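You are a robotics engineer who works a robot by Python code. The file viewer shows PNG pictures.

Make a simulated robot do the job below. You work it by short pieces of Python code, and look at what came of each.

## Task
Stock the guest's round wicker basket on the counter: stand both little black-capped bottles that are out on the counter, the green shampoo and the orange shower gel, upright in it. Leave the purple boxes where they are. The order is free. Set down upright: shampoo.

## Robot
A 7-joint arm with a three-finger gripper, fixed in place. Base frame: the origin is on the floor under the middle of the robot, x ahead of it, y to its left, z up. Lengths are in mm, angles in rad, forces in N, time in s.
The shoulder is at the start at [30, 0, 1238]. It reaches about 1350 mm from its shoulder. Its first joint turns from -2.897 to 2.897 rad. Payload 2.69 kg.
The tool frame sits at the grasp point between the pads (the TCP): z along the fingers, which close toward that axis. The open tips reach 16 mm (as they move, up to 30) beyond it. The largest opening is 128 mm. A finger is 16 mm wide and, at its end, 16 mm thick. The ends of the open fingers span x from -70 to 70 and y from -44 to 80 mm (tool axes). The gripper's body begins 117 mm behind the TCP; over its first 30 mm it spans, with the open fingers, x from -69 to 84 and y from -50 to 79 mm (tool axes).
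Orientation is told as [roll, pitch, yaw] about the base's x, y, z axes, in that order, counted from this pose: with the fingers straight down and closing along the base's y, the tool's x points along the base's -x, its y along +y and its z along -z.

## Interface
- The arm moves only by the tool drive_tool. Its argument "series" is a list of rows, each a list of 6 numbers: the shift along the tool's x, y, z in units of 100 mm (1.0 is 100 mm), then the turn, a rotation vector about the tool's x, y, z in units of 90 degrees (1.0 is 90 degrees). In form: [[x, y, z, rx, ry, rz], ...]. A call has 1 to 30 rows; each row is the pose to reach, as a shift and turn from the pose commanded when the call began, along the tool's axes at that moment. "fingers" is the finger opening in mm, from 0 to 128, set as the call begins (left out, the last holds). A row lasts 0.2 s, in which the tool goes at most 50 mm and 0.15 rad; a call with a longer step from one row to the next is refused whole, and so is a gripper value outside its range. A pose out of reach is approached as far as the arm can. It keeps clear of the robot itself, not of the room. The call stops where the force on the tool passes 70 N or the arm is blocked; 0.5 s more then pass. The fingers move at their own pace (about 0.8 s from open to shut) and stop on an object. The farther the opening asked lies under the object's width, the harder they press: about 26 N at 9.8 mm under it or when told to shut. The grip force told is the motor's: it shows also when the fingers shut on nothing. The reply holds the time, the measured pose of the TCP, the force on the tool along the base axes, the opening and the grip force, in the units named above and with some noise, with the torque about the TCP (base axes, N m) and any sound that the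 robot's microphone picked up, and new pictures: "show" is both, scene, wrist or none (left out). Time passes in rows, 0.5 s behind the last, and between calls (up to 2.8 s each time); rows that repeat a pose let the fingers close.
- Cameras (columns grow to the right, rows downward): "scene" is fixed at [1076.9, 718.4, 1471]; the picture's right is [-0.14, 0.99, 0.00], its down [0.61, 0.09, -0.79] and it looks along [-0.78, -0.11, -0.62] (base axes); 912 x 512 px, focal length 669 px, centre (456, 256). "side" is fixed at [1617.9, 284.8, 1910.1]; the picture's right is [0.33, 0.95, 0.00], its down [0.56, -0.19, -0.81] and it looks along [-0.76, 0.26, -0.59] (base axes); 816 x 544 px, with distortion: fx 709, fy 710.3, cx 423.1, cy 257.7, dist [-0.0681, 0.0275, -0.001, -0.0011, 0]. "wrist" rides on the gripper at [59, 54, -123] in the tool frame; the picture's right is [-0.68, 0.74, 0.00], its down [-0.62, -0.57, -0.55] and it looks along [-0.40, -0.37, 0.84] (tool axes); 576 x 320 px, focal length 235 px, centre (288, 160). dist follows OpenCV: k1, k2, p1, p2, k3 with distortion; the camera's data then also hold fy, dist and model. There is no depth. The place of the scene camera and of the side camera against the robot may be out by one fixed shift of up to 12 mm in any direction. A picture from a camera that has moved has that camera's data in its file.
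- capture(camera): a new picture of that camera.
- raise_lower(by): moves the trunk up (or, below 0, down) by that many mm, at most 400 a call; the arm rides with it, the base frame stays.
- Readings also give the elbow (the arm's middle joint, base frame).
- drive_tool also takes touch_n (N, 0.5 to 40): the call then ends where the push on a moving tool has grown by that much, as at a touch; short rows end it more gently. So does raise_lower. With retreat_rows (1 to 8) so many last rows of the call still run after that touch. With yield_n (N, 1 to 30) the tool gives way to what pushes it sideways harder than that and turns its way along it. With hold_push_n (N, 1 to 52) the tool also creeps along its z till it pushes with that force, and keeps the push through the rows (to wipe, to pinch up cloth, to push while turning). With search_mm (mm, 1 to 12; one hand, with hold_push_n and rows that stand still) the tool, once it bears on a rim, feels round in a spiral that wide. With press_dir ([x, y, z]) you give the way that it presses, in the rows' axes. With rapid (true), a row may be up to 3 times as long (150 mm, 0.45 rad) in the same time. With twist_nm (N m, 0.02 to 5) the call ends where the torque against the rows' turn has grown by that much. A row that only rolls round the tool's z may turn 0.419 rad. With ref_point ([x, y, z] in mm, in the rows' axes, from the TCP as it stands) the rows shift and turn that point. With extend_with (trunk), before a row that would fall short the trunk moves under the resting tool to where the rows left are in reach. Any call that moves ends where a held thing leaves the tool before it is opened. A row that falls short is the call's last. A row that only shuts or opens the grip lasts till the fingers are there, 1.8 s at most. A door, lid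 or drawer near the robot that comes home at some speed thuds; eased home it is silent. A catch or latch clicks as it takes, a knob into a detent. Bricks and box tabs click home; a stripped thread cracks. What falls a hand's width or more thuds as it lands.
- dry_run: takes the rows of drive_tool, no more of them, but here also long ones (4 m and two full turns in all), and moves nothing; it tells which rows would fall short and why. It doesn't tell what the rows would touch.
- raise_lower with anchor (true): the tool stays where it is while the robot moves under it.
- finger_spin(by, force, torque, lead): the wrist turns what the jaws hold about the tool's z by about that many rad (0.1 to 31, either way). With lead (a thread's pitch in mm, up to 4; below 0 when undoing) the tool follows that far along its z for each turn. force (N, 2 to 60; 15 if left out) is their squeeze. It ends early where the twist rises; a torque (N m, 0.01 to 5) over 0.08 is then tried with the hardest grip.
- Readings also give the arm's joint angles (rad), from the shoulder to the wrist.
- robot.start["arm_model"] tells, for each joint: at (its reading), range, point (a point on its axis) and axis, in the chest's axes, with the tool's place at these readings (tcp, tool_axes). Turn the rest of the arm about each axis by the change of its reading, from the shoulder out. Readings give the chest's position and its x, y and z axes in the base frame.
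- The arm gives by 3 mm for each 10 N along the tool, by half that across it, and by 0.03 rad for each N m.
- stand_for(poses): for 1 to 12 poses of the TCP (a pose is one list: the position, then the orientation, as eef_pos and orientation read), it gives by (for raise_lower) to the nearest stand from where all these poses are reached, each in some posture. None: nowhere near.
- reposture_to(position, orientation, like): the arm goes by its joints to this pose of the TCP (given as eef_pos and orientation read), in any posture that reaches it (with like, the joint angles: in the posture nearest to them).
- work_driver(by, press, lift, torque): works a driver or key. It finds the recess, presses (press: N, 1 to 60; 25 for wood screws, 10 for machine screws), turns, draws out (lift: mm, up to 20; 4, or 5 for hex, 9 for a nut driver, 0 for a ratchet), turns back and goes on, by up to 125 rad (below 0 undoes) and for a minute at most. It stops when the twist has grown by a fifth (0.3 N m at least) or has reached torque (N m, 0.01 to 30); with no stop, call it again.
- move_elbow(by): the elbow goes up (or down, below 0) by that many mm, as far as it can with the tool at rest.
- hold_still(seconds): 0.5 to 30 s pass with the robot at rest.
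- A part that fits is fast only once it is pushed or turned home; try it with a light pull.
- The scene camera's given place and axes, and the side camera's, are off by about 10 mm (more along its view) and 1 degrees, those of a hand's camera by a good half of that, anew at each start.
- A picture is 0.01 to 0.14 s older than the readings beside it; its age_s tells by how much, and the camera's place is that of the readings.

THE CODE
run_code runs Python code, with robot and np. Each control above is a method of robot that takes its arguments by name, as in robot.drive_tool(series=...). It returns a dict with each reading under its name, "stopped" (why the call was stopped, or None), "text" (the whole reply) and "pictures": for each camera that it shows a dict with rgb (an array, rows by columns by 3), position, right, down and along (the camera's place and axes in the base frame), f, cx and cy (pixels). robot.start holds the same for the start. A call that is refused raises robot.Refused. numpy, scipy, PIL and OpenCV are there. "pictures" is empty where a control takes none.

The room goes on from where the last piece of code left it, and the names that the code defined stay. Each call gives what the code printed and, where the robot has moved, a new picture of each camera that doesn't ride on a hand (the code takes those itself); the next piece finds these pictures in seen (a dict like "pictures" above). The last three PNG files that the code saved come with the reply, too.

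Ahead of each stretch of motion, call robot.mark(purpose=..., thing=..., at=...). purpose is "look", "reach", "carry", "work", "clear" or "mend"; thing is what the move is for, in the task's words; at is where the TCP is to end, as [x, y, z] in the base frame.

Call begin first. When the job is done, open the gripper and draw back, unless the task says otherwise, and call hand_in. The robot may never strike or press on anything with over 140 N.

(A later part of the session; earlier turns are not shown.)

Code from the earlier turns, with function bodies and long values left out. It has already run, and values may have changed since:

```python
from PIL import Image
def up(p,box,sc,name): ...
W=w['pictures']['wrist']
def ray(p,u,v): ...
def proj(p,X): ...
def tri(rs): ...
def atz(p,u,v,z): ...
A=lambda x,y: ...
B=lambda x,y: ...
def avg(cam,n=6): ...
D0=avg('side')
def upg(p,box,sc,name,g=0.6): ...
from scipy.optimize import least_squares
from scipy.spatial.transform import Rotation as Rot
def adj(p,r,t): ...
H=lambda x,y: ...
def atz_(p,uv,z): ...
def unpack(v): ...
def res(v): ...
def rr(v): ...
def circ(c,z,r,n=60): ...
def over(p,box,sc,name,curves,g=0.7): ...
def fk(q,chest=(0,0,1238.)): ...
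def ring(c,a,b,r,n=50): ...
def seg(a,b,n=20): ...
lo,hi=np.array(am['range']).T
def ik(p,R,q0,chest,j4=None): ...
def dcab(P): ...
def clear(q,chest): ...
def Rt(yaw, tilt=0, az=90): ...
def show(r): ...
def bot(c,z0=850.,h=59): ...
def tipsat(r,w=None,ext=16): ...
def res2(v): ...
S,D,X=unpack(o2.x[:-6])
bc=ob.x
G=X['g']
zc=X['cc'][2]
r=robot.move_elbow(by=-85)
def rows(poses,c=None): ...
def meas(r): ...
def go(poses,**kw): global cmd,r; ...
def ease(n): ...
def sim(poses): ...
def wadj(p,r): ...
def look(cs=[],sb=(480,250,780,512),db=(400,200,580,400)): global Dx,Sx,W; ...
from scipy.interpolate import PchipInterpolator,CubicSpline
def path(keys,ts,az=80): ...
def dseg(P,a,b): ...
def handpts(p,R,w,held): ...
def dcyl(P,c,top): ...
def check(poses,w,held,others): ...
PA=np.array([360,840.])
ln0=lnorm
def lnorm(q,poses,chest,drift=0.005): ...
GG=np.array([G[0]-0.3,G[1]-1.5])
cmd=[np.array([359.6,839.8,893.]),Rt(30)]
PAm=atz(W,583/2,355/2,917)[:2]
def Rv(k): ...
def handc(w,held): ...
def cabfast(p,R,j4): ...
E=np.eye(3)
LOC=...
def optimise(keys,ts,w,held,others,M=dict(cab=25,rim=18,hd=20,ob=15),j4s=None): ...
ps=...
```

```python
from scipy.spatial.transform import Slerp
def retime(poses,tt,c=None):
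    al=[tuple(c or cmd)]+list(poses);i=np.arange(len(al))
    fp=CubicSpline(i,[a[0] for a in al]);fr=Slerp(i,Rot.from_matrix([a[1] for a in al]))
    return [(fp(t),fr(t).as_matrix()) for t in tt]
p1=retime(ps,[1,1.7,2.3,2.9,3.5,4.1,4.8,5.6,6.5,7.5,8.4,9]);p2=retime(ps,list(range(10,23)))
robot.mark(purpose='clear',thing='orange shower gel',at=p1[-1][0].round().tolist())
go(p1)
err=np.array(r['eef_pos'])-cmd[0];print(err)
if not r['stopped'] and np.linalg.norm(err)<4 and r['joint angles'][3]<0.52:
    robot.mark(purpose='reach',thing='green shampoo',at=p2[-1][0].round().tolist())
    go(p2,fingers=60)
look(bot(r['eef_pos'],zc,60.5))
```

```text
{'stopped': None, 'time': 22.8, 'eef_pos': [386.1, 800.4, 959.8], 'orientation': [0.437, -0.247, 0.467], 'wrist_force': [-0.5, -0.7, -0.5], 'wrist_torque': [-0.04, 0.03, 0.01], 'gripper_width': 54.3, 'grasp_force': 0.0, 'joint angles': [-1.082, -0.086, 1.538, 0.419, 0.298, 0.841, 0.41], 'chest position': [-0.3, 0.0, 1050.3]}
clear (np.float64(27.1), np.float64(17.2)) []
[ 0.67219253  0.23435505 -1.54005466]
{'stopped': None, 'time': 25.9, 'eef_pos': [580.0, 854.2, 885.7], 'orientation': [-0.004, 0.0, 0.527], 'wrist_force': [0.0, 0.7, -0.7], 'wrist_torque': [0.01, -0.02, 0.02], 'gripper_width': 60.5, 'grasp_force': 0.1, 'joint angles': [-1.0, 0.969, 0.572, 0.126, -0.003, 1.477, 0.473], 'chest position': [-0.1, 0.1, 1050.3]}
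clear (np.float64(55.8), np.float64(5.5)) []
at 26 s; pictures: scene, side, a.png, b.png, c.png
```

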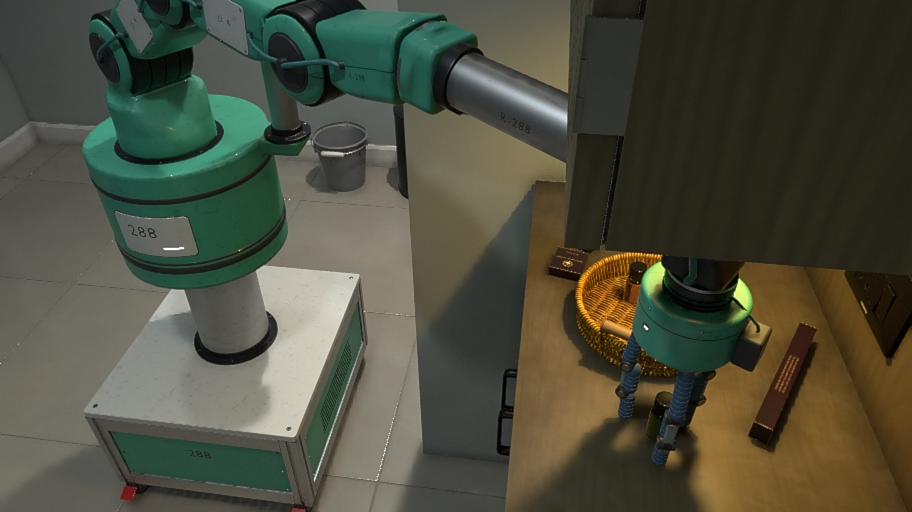

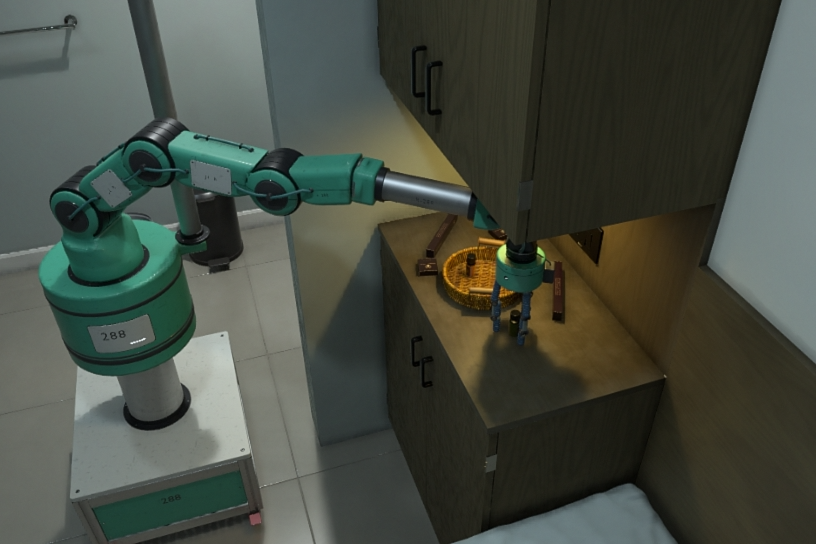

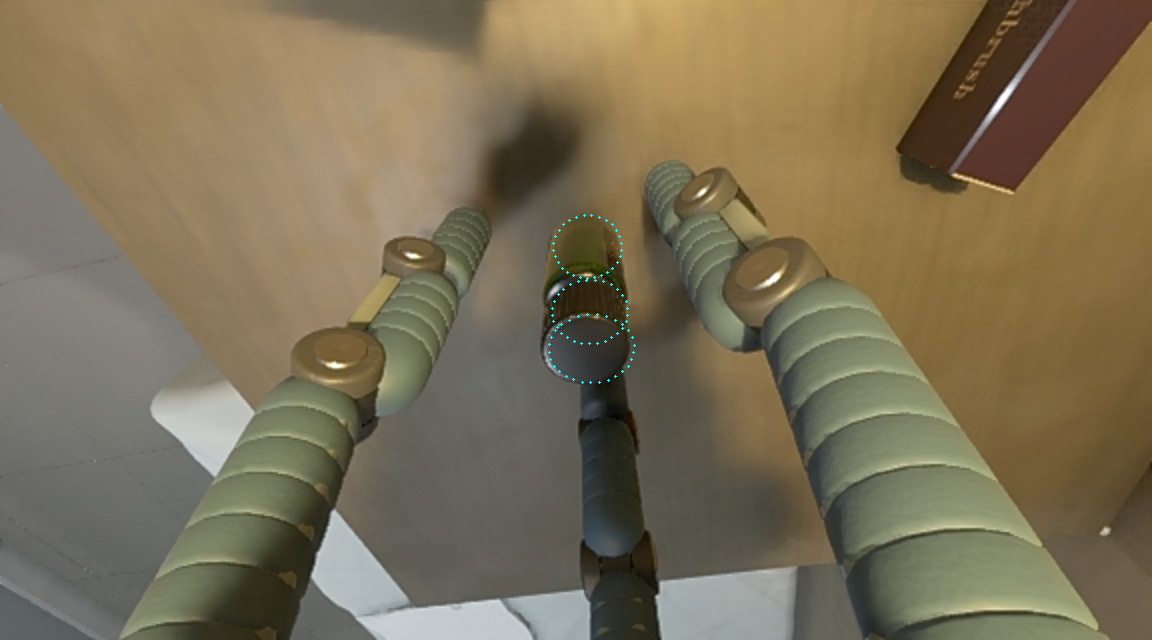

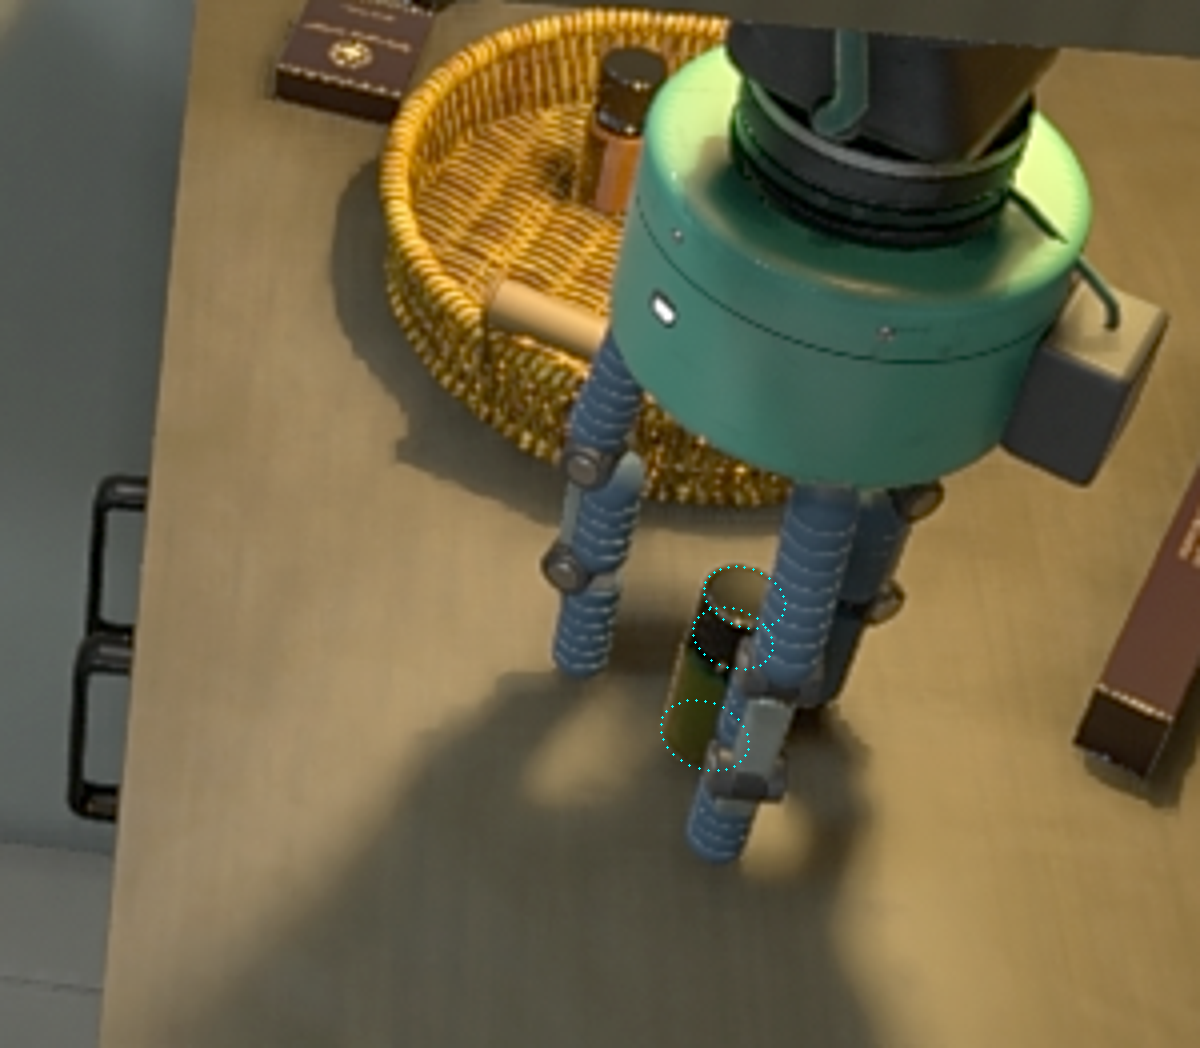

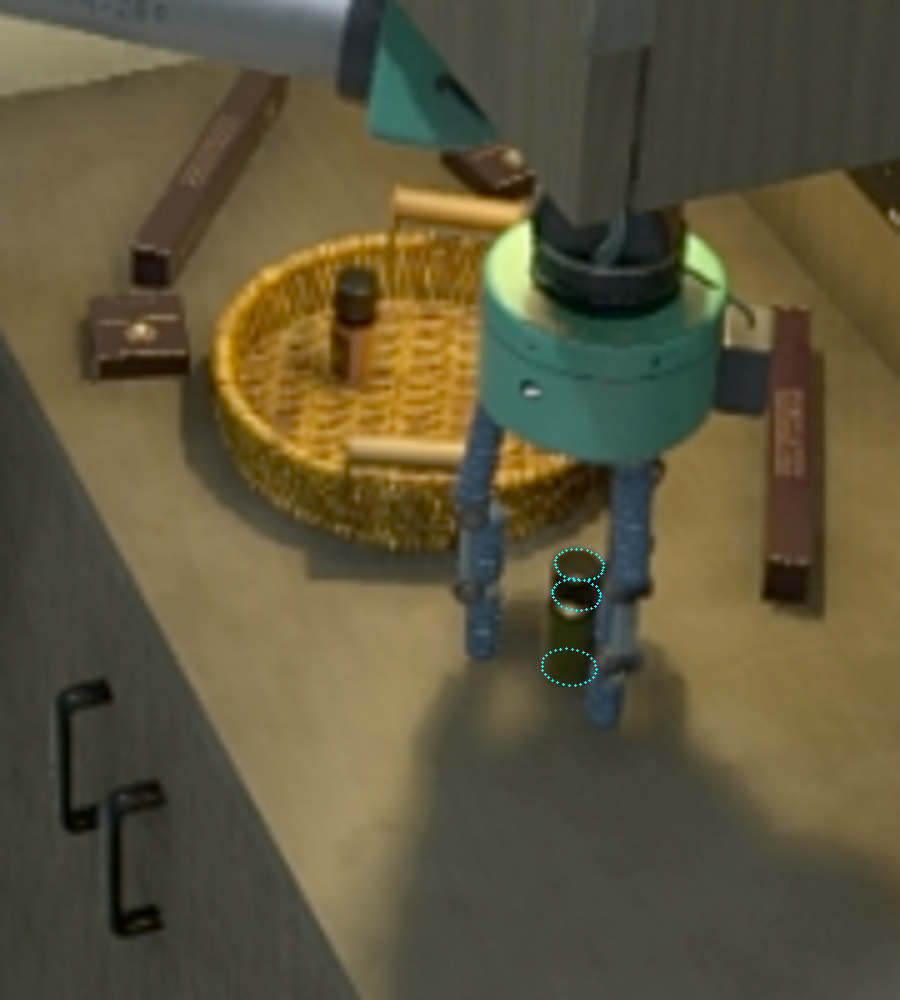

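```python
go([tuple(cmd)],fingers=15)
PB=np.array([418,848.])
ps=optimise([[*cmd[0],0,0,0],[576,848,912,6,0,0],[548,822,948,24,0,0],[485,808,968,31,0,0],[432,822,948,27,0,0],[419,843,914,12,0,0],[*PB,902,0,0,0]],[0,3,7,11,15,19,23],24,True,[(PAm,918)],M=dict(cab=25,rim=18,hd=18,ob=20))
check(ps,24,True,[(PAm,918)])
print(robot.dry_run(series=rows(ps))['text'])
W=wadj(avg('wrist',3),r);over(W,(188,80,388,220),4,'a.png',[])
```

```text
{'stopped': None, 'time': 26.9, 'eef_pos': [579.2, 853.9, 885.9], 'orientation': [-0.004, 0.0, 0.527], 'wrist_force': [-0.9, 0.1, 0.2], 'wrist_torque': [0.02, -0.04, 0.06], 'gripper_width': 23.3, 'grasp_force': 20.9, 'joint angles': [-1.0, 0.974, 0.565, 0.126, -0.003, 1.478, 0.473], 'chest position': [-0.2, 0.0, 1050.3]}
clear (np.float64(55.6), np.float64(5.4)) []
[[ 5.684e+02  8.444e+02  9.007e+02  8.300e+00 -1.000e-01  3.000e-01]
 [ 5.384e+02  8.277e+02  9.372e+02  2.490e+01  0.000e+00  1.100e+00]
 [ 4.935e+02  8.231e+02  9.668e+02  3.300e+01  5.000e-01  1.800e+00]
 [ 4.418e+02  8.326e+02  9.444e+02  2.870e+01  9.000e-01  1.900e+00]
 [ 4.220e+02  8.386e+02  8.996e+02  1.490e+01  8.000e-01  9.000e-01]]
[578. 852. 890.] step 3 0.02 j [0.93 0.61 0.14 0.01 1.45] cab 51 rim 59 handle 57 low 848 [183]
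[574. 849. 894.] step 7 0.05 j [0.83 0.71 0.16 0.04 1.37] cab 45 rim 56 handle 53 low 851 [179]
[568. 844. 901.] step 9 0.07 j [0.72 0.83 0.19 0.08 1.28] cab 36 rim 52 handle 47 low 855 [174]
[562. 840. 909.] step 11 0.08 j [0.61 0.93 0.22 0.13 1.19] cab 27 rim 48 handle 40 low 862 [168]
[555. 835. 918.] step 12 0.08 j [0.51 1.02 0.26 0.19 1.11] cab 25 rim 42 handle 36 low 870 [161]
[547. 831. 927.] step 13 0.07 j [0.42 1.11 0.29 0.25 1.03] cab 26 rim 38 handle 29 low 879 [153]
[538. 828. 937.] step 14 0.07 j [0.34 1.17 0.32 0.3  0.97] cab 28 rim 34 handle 23 low 889 [146]
[529. 825. 947.] step 14 0.05 j [0.28 1.23 0.34 0.35 0.92] cab 25 rim 32 handle 19 low 899 [139]
[518. 823. 956.] step 14 0.04 j [0.22 1.27 0.36 0.4  0.88] cab 25 rim 32 handle 16 low 909 [130]
[506. 823. 963.] step 14 0.03 j [0.17 1.31 0.38 0.43 0.86] cab 27 rim 33 handle 16 low 918 [118]
[494. 823. 967.] step 13 0.01 j [0.14 1.33 0.4  0.44 0.84] cab 27 rim 34 handle 16 low 924 [106]
[480. 825. 966.] step 14 0.00 j [0.12 1.34 0.42 0.44 0.83] cab 26 rim 35 handle 16 low 926 [92]
[466. 827. 962.] step 15 0.01 j [0.11 1.34 0.43 0.42 0.82] cab 25 rim 35 handle 17 low 922 [77]
[453. 830. 955.] step 15 0.03 j [0.12 1.33 0.45 0.39 0.83] cab 26 rim 35 handle 18 low 914 [64]
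[442. 833. 944.] step 15 0.04 j [0.14 1.31 0.45 0.35 0.84] cab 29 rim 31 handle 16 low 904 [53]
[434. 834. 932.] step 15 0.04 j [0.17 1.28 0.46 0.31 0.86] cab 33 rim 28 handle 17 low 891 [44]
[428. 835. 919.] step 14 0.05 j [0.21 1.25 0.46 0.27 0.89] cab 34 rim 28 handle 18 low 877 [36]
[424. 837. 907.] step 12 0.07 j [0.26 1.2  0.45 0.21 0.94] cab 33 rim 27 handle 17 low 866 [32]
[422. 839. 900.] step 8 0.08 j [0.33 1.14 0.43 0.15 1.02] cab 28 rim 27 handle 19 low 858 [30]
[420. 841. 897.] step 4 0.09 j [0.41 1.07 0.41 0.1  1.11] cab 27 rim 27 handle 22 low 856 [29]
[419. 845. 898.] step 4 0.08 j [0.49 0.99 0.38 0.05 1.21] cab 25 rim 29 handle 24 low 856 [27]
[418. 847. 901.] step 4 0.06 j [0.55 0.92 0.36 0.01 1.29] cab 19 rim 32 handle 27 low 858 [25]
[418. 848. 902.] step 2 0.03 j [0.58 0.89 0.36 0.   1.32] cab 17 rim 33 handle 28 low 861 [25]
every row is in reach
at 27 s; pictures: scene, side, a.png
```

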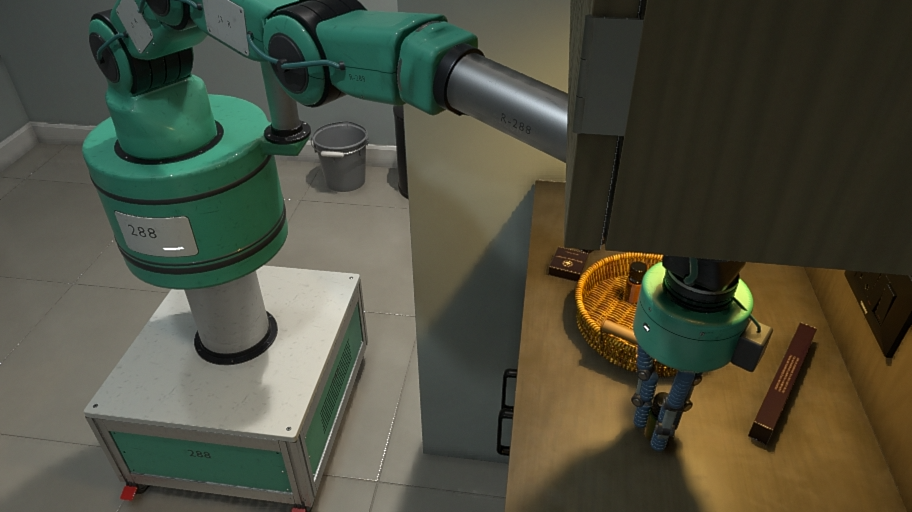

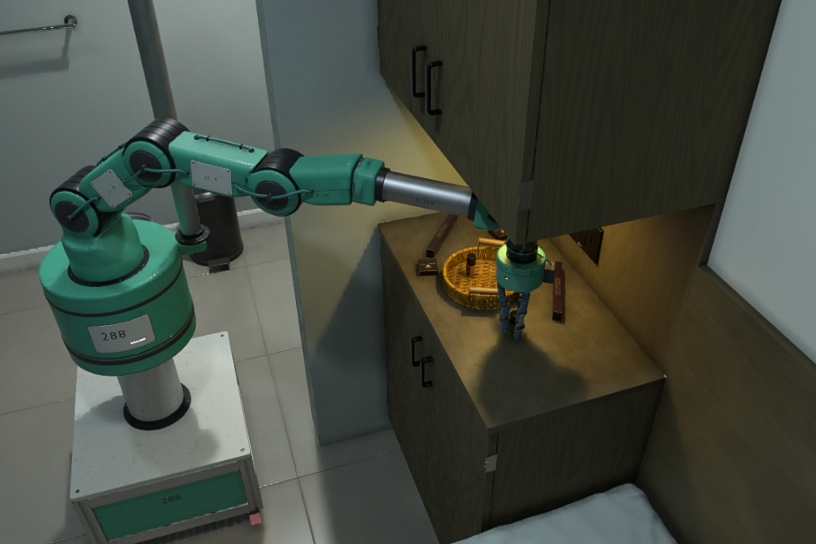

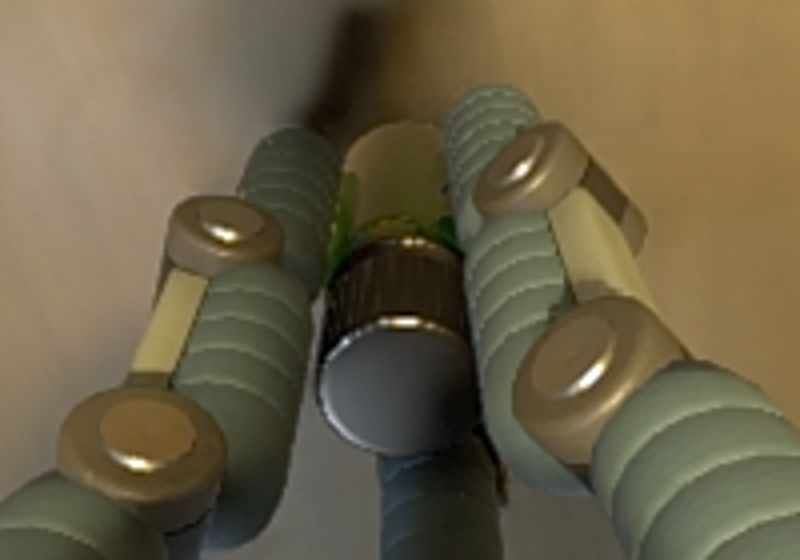

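```python
PB=np.array([418,842.])
def path6(keys,ts):
    f=PchipInterpolator(ts,np.array(keys,float));return [(k[:3],Rv(k)) for k in f(np.arange(1,ts[-1]+1))]
ps=path6([[*cmd[0],0,0,0],[577,850,901,3,0,0],[541,825,938,25,0,0],[494,818,969,32.5,0,0],[440,826,947,28.5,0,0],[421,834,909,15,0,0],[*PB,900,0,0,0]],[0,2,7,10,13,17,21])
check(ps,24,True,[(PAm,918)])
```

```text
[579. 852. 894.] step 6 0.02 j [0.93 0.6  0.14 0.01 1.45] cab 47 rim 60 handle 58 low 850 [184]
[577. 850. 901.] step 7 0.03 j [0.87 0.66 0.15 0.03 1.41] cab 40 rim 60 handle 57 low 856 [182]
[574. 847. 908.] step 8 0.05 j [0.78 0.75 0.17 0.06 1.34] cab 31 rim 59 handle 53 low 863 [179]
[568. 841. 915.] step 11 0.08 j [0.66 0.87 0.21 0.11 1.24] cab 22 rim 54 handle 47 low 869 [174]
[560. 835. 922.] step 12 0.09 j [0.54 0.99 0.25 0.18 1.14] cab 19 rim 48 handle 42 low 876 [166]
[551. 829. 930.] step 13 0.09 j [0.43 1.1  0.29 0.24 1.04] cab 23 rim 42 handle 33 low 883 [158]
[541. 825. 938.] step 14 0.07 j [0.34 1.18 0.32 0.31 0.97] cab 28 rim 37 handle 26 low 891 [149]
[528. 822. 950.] step 18 0.06 j [0.26 1.24 0.35 0.36 0.91] cab 24 rim 34 handle 20 low 901 [139]
[511. 819. 963.] step 21 0.05 j [0.18 1.3  0.38 0.41 0.87] cab 25 rim 34 handle 18 low 913 [123]
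[494. 818. 969.] step 18 0.02 j [0.13 1.33 0.41 0.42 0.84] cab 26 rim 36 handle 18 low 925 [107]
[474. 820. 965.] step 20 0.01 j [0.1  1.34 0.43 0.41 0.83] cab 26 rim 35 handle 16 low 925 [87]
[454. 823. 956.] step 23 0.03 j [0.1  1.34 0.45 0.37 0.82] cab 25 rim 33 handle 15 low 916 [66]
[440. 826. 947.] step 17 0.03 j [0.11 1.33 0.46 0.34 0.83] cab 27 rim 33 handle 16 low 906 [52]
[433. 828. 937.] step 12 0.04 j [0.14 1.3  0.47 0.29 0.86] cab 31 rim 30 handle 17 low 896 [45]
[427. 830. 926.] step 13 0.06 j [0.19 1.26 0.46 0.24 0.9 ] cab 29 rim 29 handle 20 low 884 [36]
[423. 832. 915.] step 11 0.07 j [0.24 1.21 0.45 0.19 0.95] cab 27 rim 29 handle 19 low 874 [31]
[421. 834. 909.] step 7 0.07 j [0.3  1.16 0.44 0.14 1.01] cab 23 rim 30 handle 19 low 867 [28]
[420. 836. 906.] step 4 0.06 j [0.36 1.11 0.42 0.1  1.08] cab 20 rim 30 handle 21 low 864 [28]
[419. 838. 903.] step 4 0.06 j [0.42 1.05 0.4  0.06 1.15] cab 22 rim 30 handle 23 low 861 [27]
[418. 840. 901.] step 3 0.07 j [0.48 0.98 0.38 0.03 1.23] cab 22 rim 30 handle 24 low 860 [27]
[418. 842. 900.] step 2 0.07 j [0.56 0.91 0.36 0.   1.31] cab 19 rim 31 handle 26 low 860 [27]
at 27 s; pictures: none, as the robot has not moved
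```

```python
robot.mark(purpose='carry',thing='green shampoo',at=[418,842,893])
go(ps)
if not r['stopped'] and r['gripper_width']>20:
    go([(np.array([*PB,z]),Rt(30)) for z in np.linspace(898.5,888,8)],touch_n=3)
look(bot(r['eef_pos'],857,60.5),sb=(480,150,780,412),db=(400,160,580,360))
```

```text
{'stopped': None, 'time': 31.7, 'eef_pos': [418.1, 842.5, 898.8], 'orientation': [-0.001, 0.002, 0.523], 'wrist_force': [0.3, -0.5, -0.7], 'wrist_torque': [-0.03, -0.02, 0.01], 'gripper_width': 23.3, 'grasp_force': 19.8, 'joint angles': [-1.14, 0.56, 0.934, 0.323, 0.0, 1.326, 0.616], 'chest position': [-0.3, 0.0, 1050.3]}
clear (np.float64(21.1), np.float64(14.1)) []
{'stopped': "stopped in row 7: the force on the tool changed by as much as was asked; the commanded pose now lies on the row's line, as far along as the tool got", 'time': 33.6, 'eef_pos': [418.2, 842.5, 891.8], 'orientation': [0.001, 0.002, 0.523], 'wrist_force': [0.1, -1.4, 3.2], 'wrist_torque': [-0.04, 0.03, 0.05], 'gripper_width': 23.3, 'grasp_force': 20.0, 'joint angles': [-1.14, 0.559, 0.939, 0.33, 0.0, 1.314, 0.616], 'chest position': [-0.3, -0.2, 1050.3]}
clear (np.float64(26.1), np.float64(14.7)) []
at 34 s; pictures: scene, side, a.png, b.png, c.png
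```

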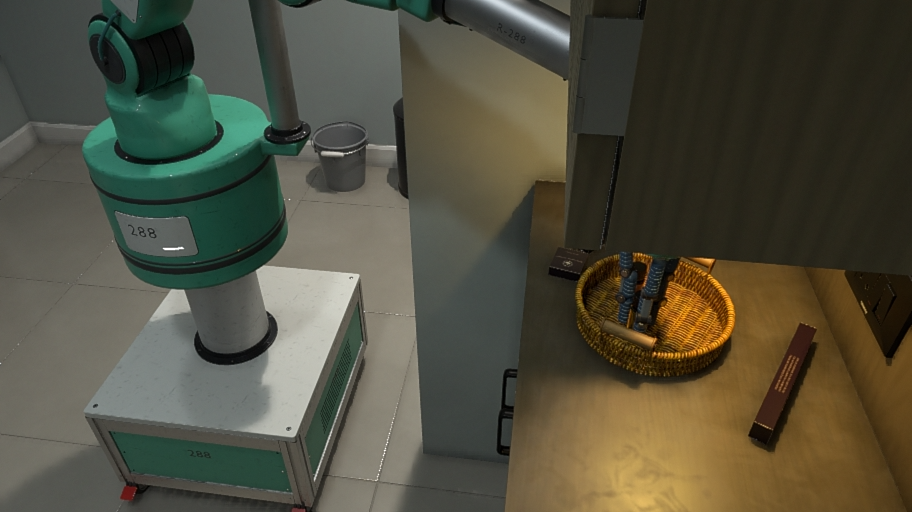

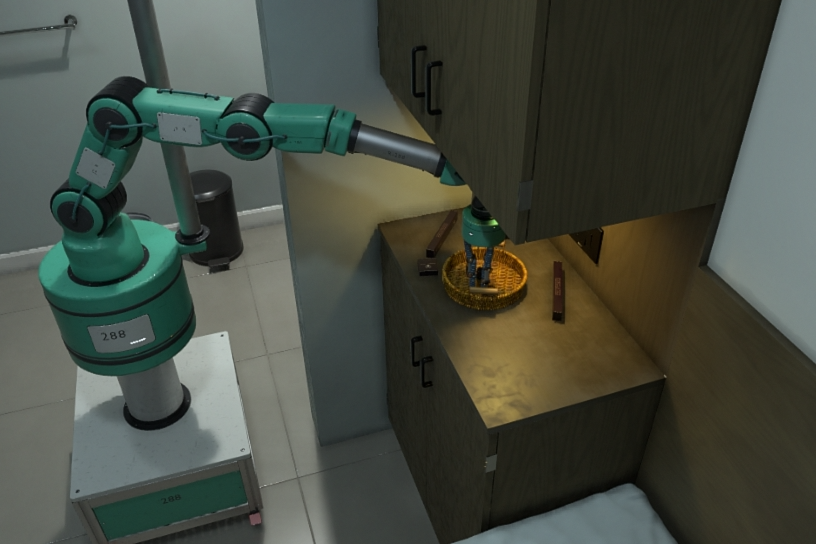

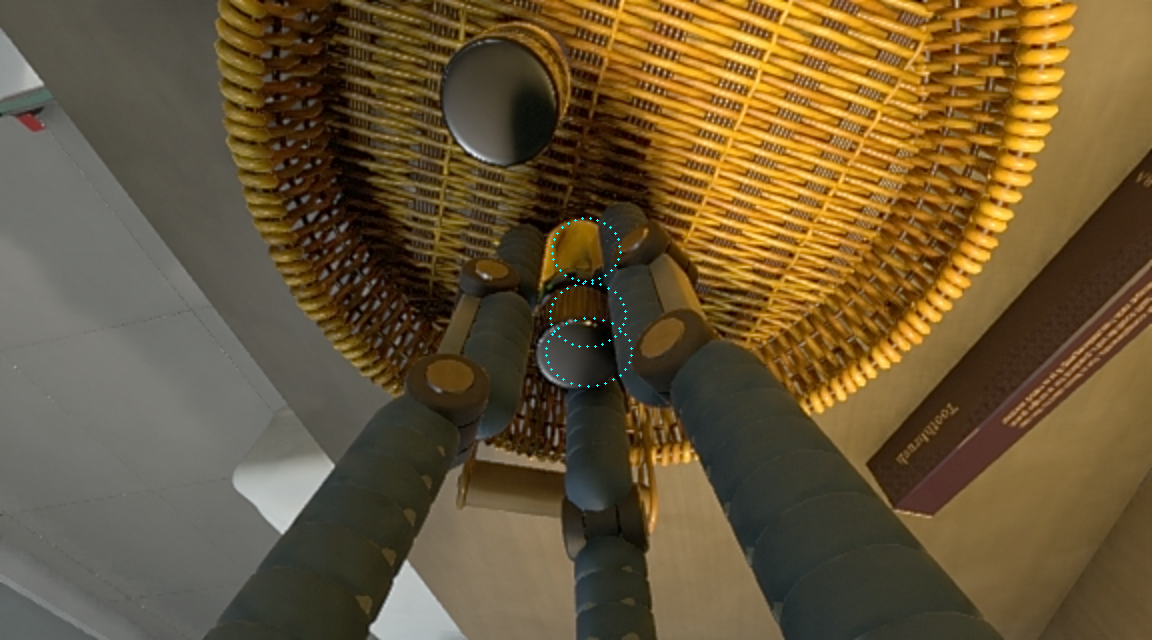

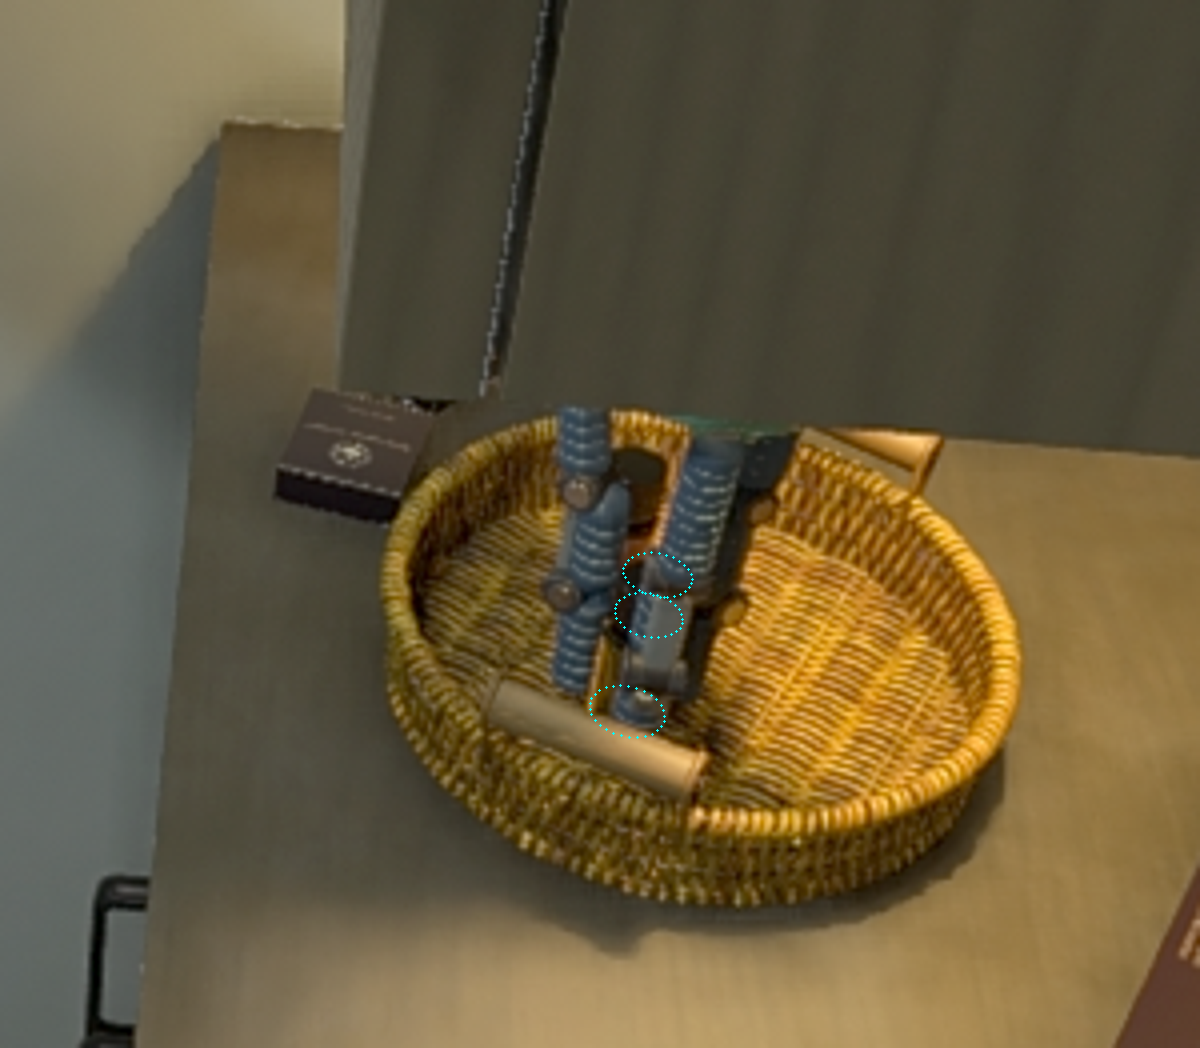

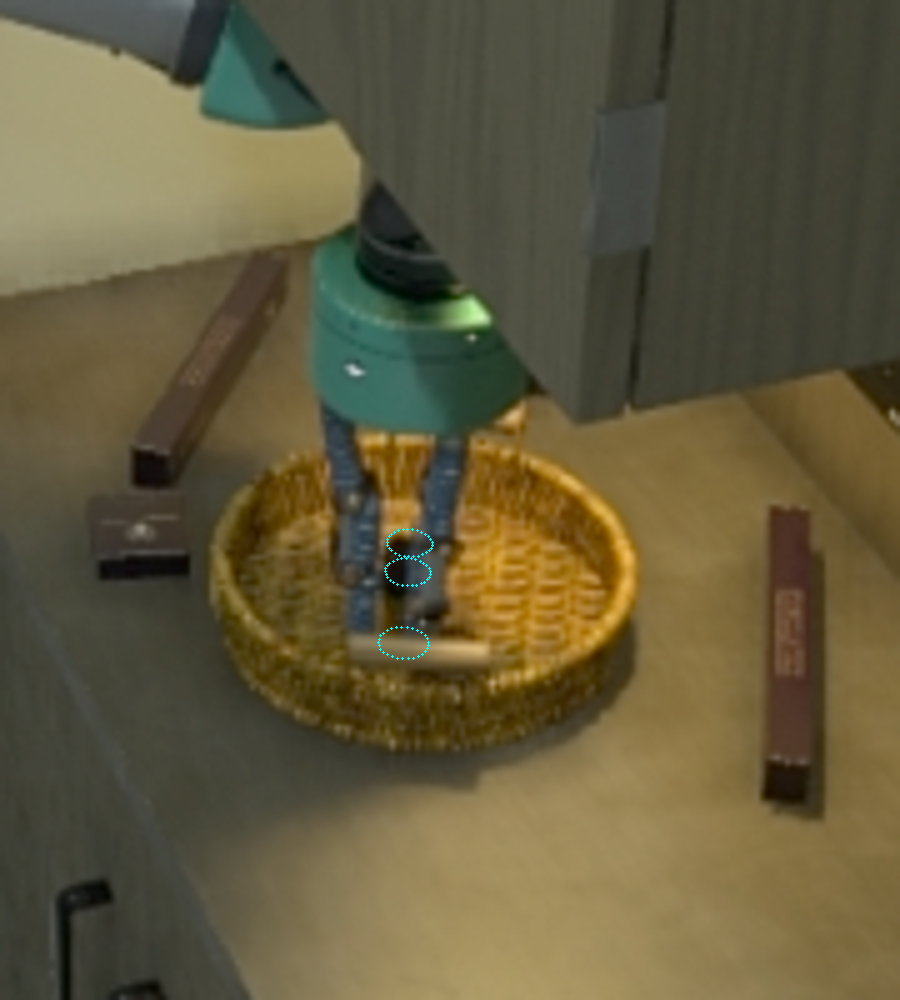

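```python
cmd=[np.array([*PB,892.]),Rt(30)]
robot.mark(purpose='clear',thing='green shampoo',at=[450,650,975])
go([tuple(cmd)],fingers=52)
W=wadj(avg('wrist',3),r);over(W,(0,0,576,320),2,'a.png',bot(PB,856,60.5))
ps=optimise([[*cmd[0],0,0,0],[417,838,908,13,0,0],[414,827,940,27,0,0],[414,800,964,29,0,0],[430,725,972,20,0,0],[450,650,975,10,0,0]],[0,4,8,11,14,18],52,False,[(PAm,918),(PB+[0,-1],918)],M=dict(cab=25,rim=18,hd=15,ob=15))
check(ps,52,False,[(PAm,918),(PB+[0,-1],918)])
print(robot.dry_run(series=rows(ps))['text'])
```

```text
{'stopped': None, 'time': 34.6, 'eef_pos': [417.5, 842.7, 889.9], 'orientation': [-0.001, 0.002, 0.523], 'wrist_force': [-0.4, -0.2, 0.6], 'wrist_torque': [-0.04, 0.0, 0.0], 'gripper_width': 50.9, 'grasp_force': 0.1, 'joint angles': [-1.14, 0.56, 0.941, 0.33, 0.0, 1.311, 0.616], 'chest position': [-0.2, 0.0, 1050.3]}
clear (np.float64(28.0), np.float64(14.9)) []
[[ 4.152e+02  8.376e+02  9.073e+02  1.420e+01 -1.400e+00  3.000e-01]
 [ 4.160e+02  8.261e+02  9.420e+02  2.660e+01 -1.400e+00 -2.000e-01]
 [ 4.155e+02  7.994e+02  9.635e+02  2.890e+01 -7.000e-01 -0.000e+00]
 [ 4.297e+02  7.251e+02  9.721e+02  2.010e+01  1.000e-01  0.000e+00]]
[418. 842. 893.] step 1 0.02 j [0.53 0.96 0.34 0.01 1.28] cab 27 rim 17 handle 14 low 862 [26, 13]
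[417. 841. 896.] step 3 0.06 j [0.47 1.02 0.37 0.03 1.2 ] cab 28 rim 18 handle 14 low 862 [25, 12]
[416. 839. 901.] step 5 0.08 j [0.38 1.09 0.41 0.06 1.11] cab 25 rim 19 handle 14 low 864 [24, 11]
[415. 838. 907.] step 7 0.08 j [0.3  1.15 0.44 0.1  1.01] cab 22 rim 22 handle 14 low 866 [23, 11]
[415. 836. 915.] step 8 0.07 j [0.24 1.21 0.47 0.15 0.94] cab 25 rim 25 handle 15 low 871 [23, 10]
[416. 833. 924.] step 9 0.06 j [0.18 1.24 0.5  0.19 0.88] cab 27 rim 25 handle 17 low 877 [23, 11]
[416. 830. 933.] step 10 0.05 j [0.14 1.27 0.52 0.23 0.84] cab 28 rim 27 handle 20 low 884 [26, 11]
[416. 826. 942.] step 10 0.04 j [0.09 1.3  0.54 0.27 0.81] cab 29 rim 31 handle 21 low 893 [27, 12]
[415. 821. 950.] step 10 0.03 j [0.06 1.32 0.56 0.3  0.78] cab 25 rim 36 handle 23 low 901 [28, 13]
[415. 813. 958.] step 11 0.02 j [0.02 1.34 0.58 0.33 0.77] cab 24 rim 36 handle 26 low 908 [31, 16]
[415. 799. 964.] step 15 0.01 j [-0.01  1.35  0.6   0.33  0.78] cab 26 rim 32 handle 29 low 915 [34, 24]
[418. 779. 968.] step 21 0.03 j [-0.04  1.34  0.63  0.31  0.82] cab 28 rim 31 handle 29 low 921 [39, 32]
[423. 753. 970.] step 26 0.06 j [-0.06  1.33  0.66  0.28  0.87] cab 33 rim 37 handle 32 low 925 [50, 41]
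[430. 725. 972.] step 29 0.06 j [-0.08  1.32  0.69  0.23  0.93] cab 39 rim 52 handle 46 low 929 [67, 56]
[437. 697. 973.] step 29 0.06 j [-0.09  1.31  0.71  0.19  0.98] cab 47 rim 63 handle 66 low 932 [90, 78]
[443. 673. 974.] step 25 0.06 j [-0.1   1.3   0.74  0.15  1.03] cab 54 rim 71 handle 82 low 935 [115, 103]
[448. 656. 975.] step 18 0.04 j [-0.11  1.29  0.75  0.12  1.06] cab 59 rim 83 handle 96 low 937 [137, 124]
[450. 650. 975.] step 7 0.02 j [-0.11  1.28  0.76  0.11  1.07] cab 61 rim 93 handle 106 low 939 [151, 138]
every row is in reach
at 35 s; pictures: scene, side, a.png
```

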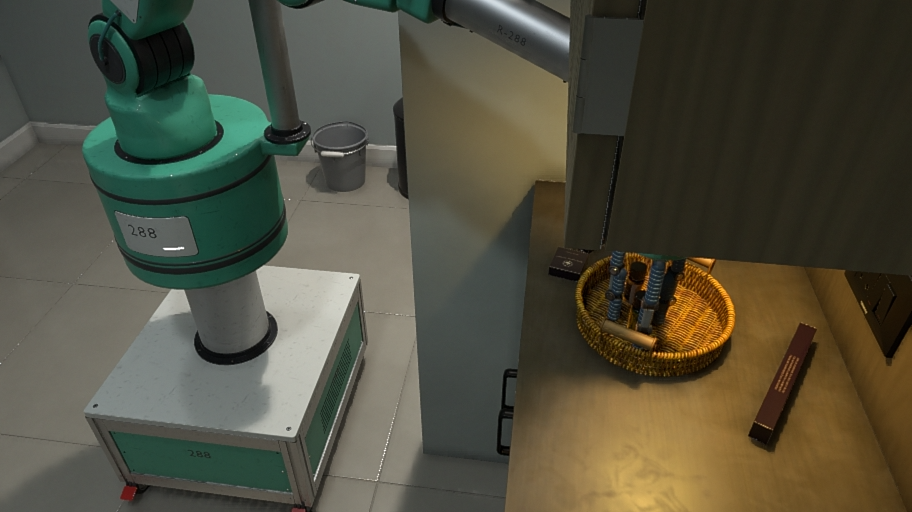

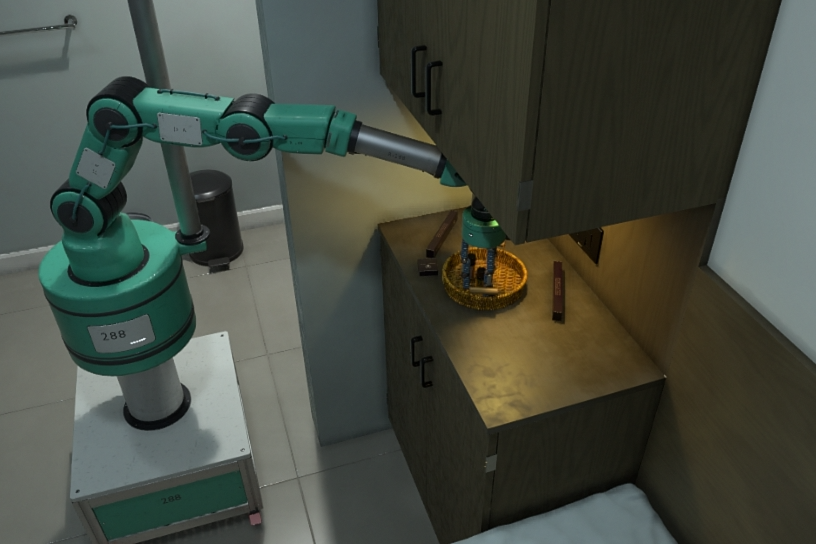

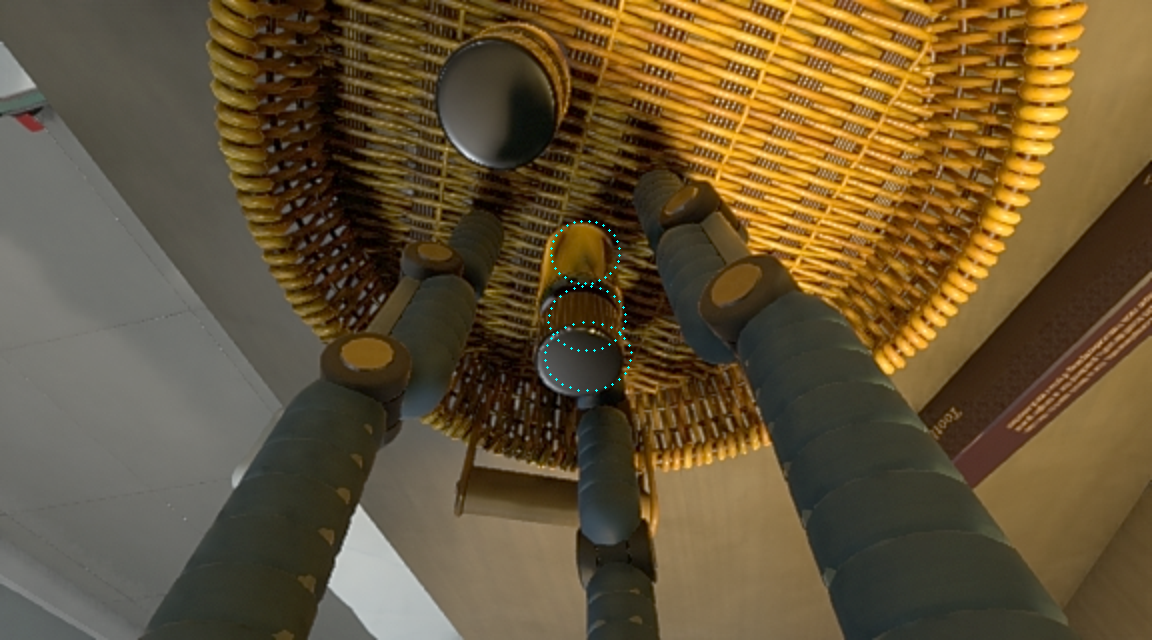

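```python
cmd[0][2]=890.5
go(ps,fingers=58)
Sx=dict(S,rgb=avg('scene',4)['rgb']);Dx=dict(D,rgb=avg('side',4)['rgb'])
over(Sx,(540,230,760,390),5,'a.png',bot(PAm,856,60.5)+bot(PB,856,60.5))
Image.fromarray(np.hstack([D0['rgb'][195:385,400:600],Dx['rgb'][195:385,400:600]])).resize((1600,760),Image.BICUBIC).save('b.png')
upg(avg('wrist',3),(0,0,576,320),2,'c.png',.8)
```

```text
{'stopped': None, 'time': 38.8, 'eef_pos': [449.1, 651.7, 973.5], 'orientation': [0.153, -0.086, 0.519], 'wrist_force': [0.2, -0.1, 0.6], 'wrist_torque': [0.01, 0.01, 0.0], 'gripper_width': 58.4, 'grasp_force': 0.1, 'joint angles': [-0.962, -0.131, 1.354, 0.681, 0.112, 1.094, 0.394], 'chest position': [-0.3, -0.2, 1050.4]}
clear (np.float64(60.7), np.float64(19.1)) []
at 39 s; pictures: scene, side, a.png, b.png, c.png
```

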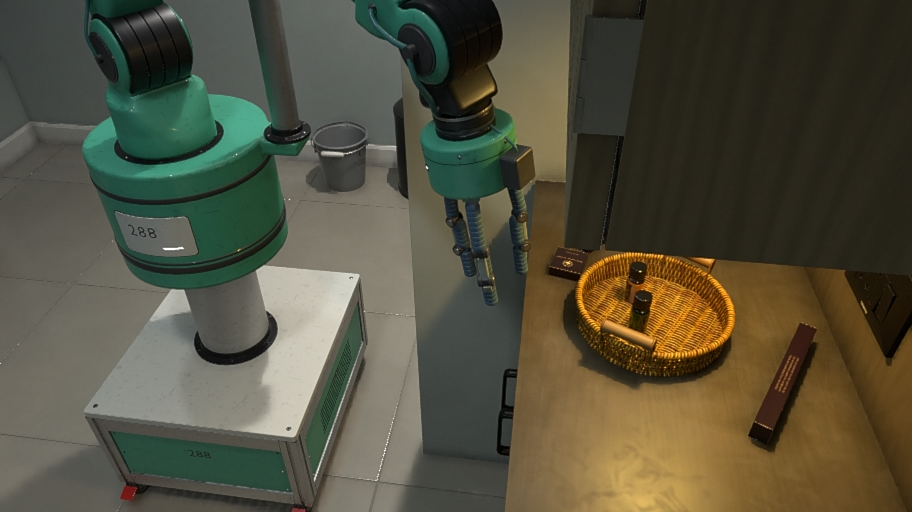

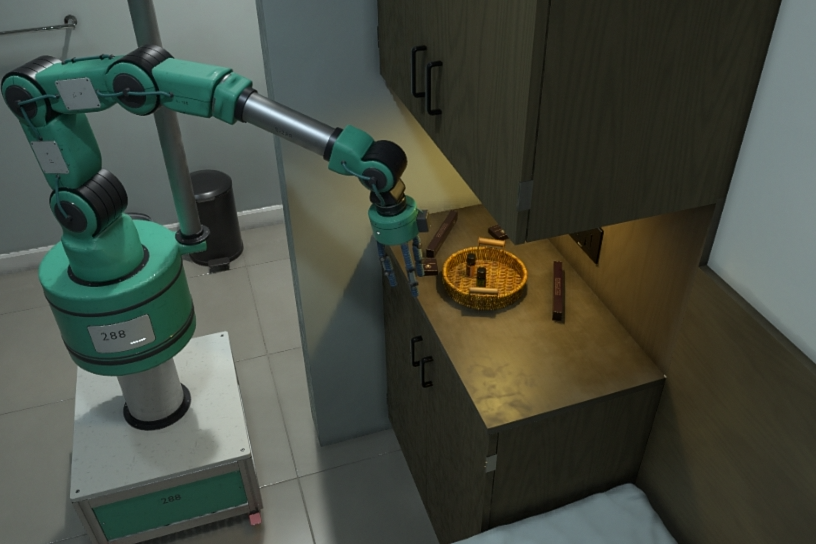

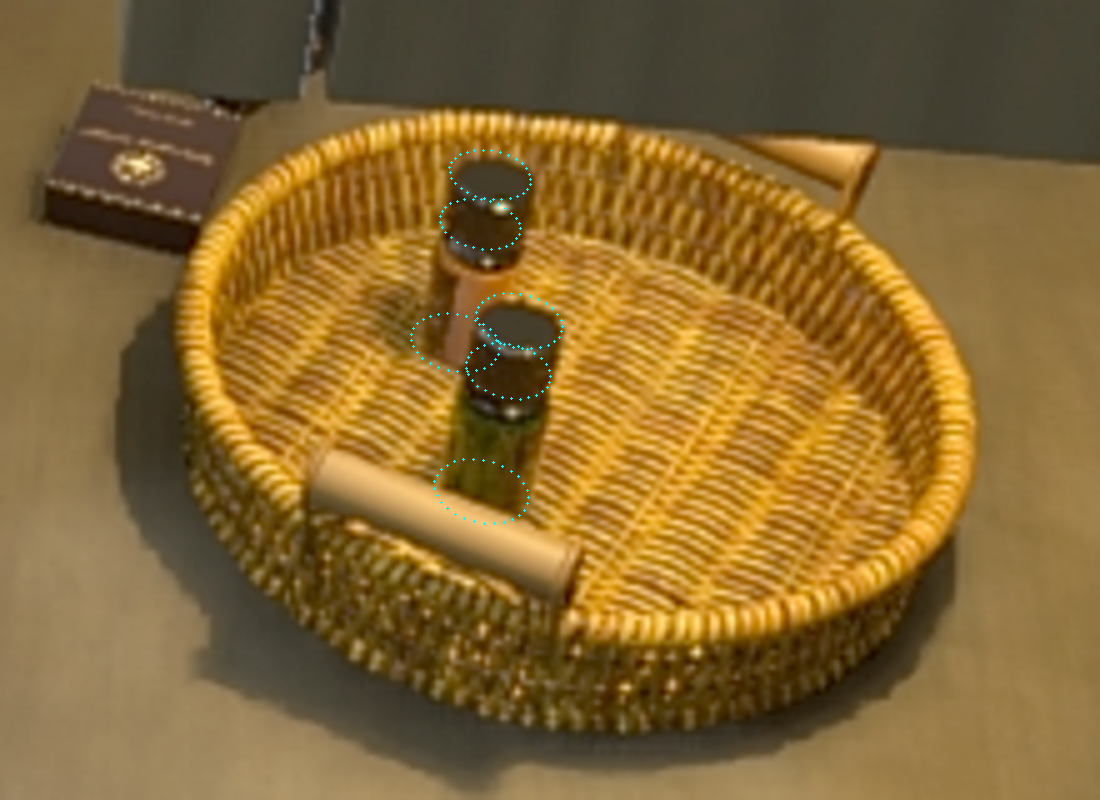

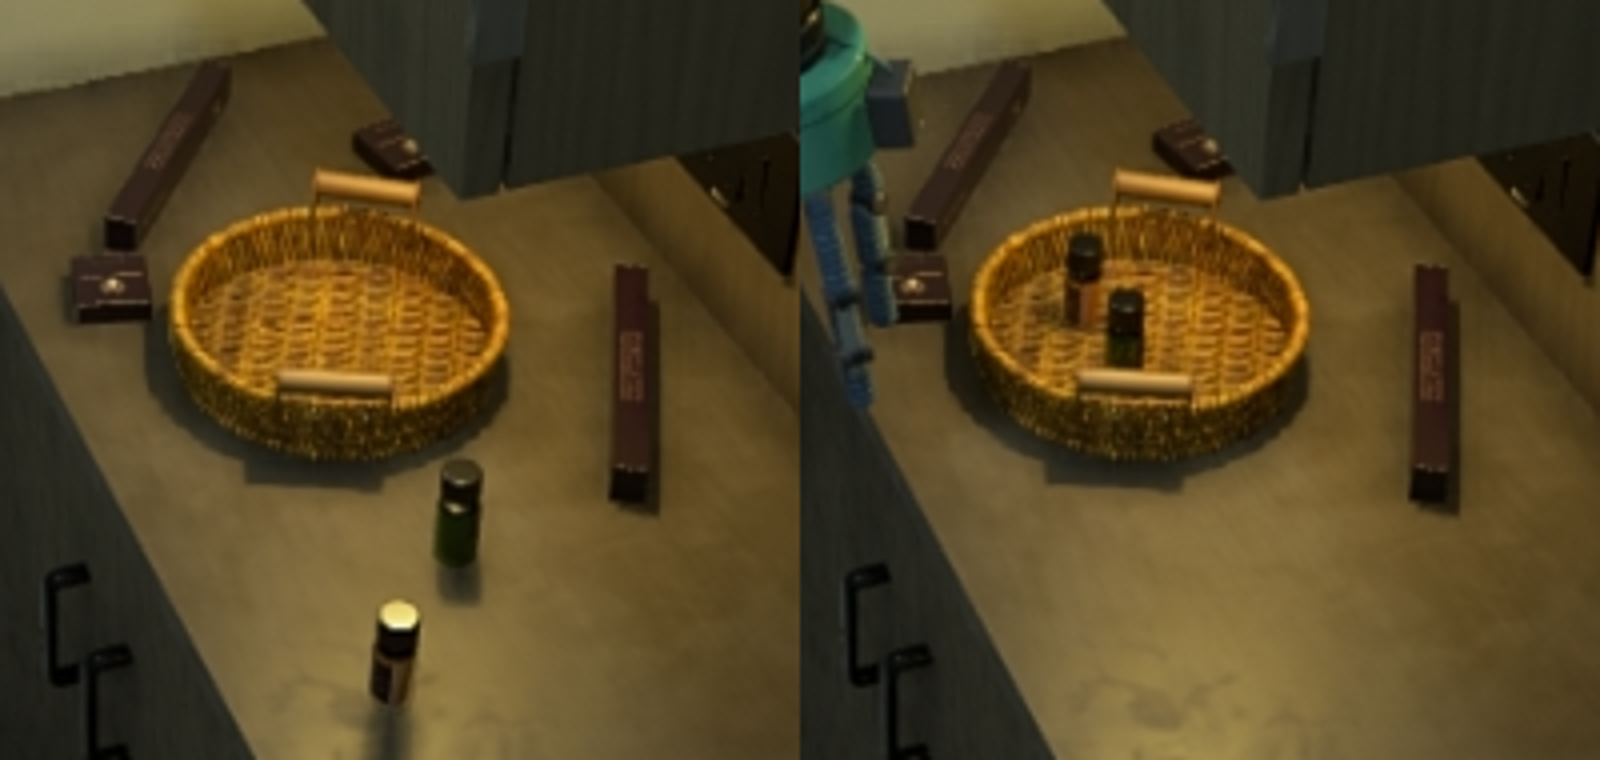

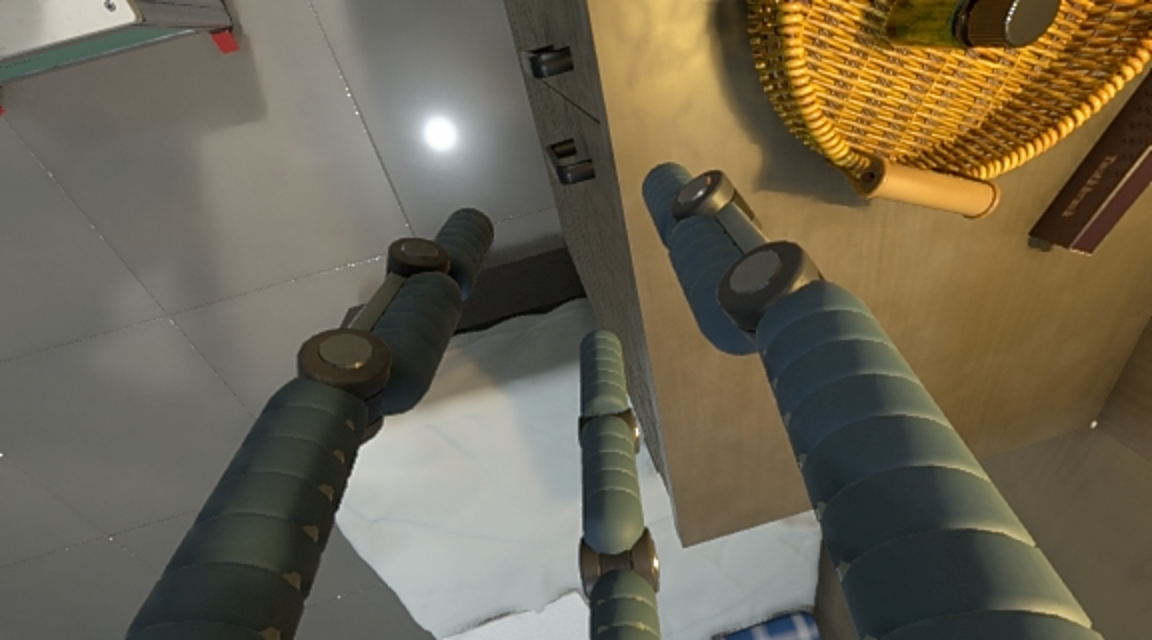

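Request:
hand_in()

```text
Handed in.
```

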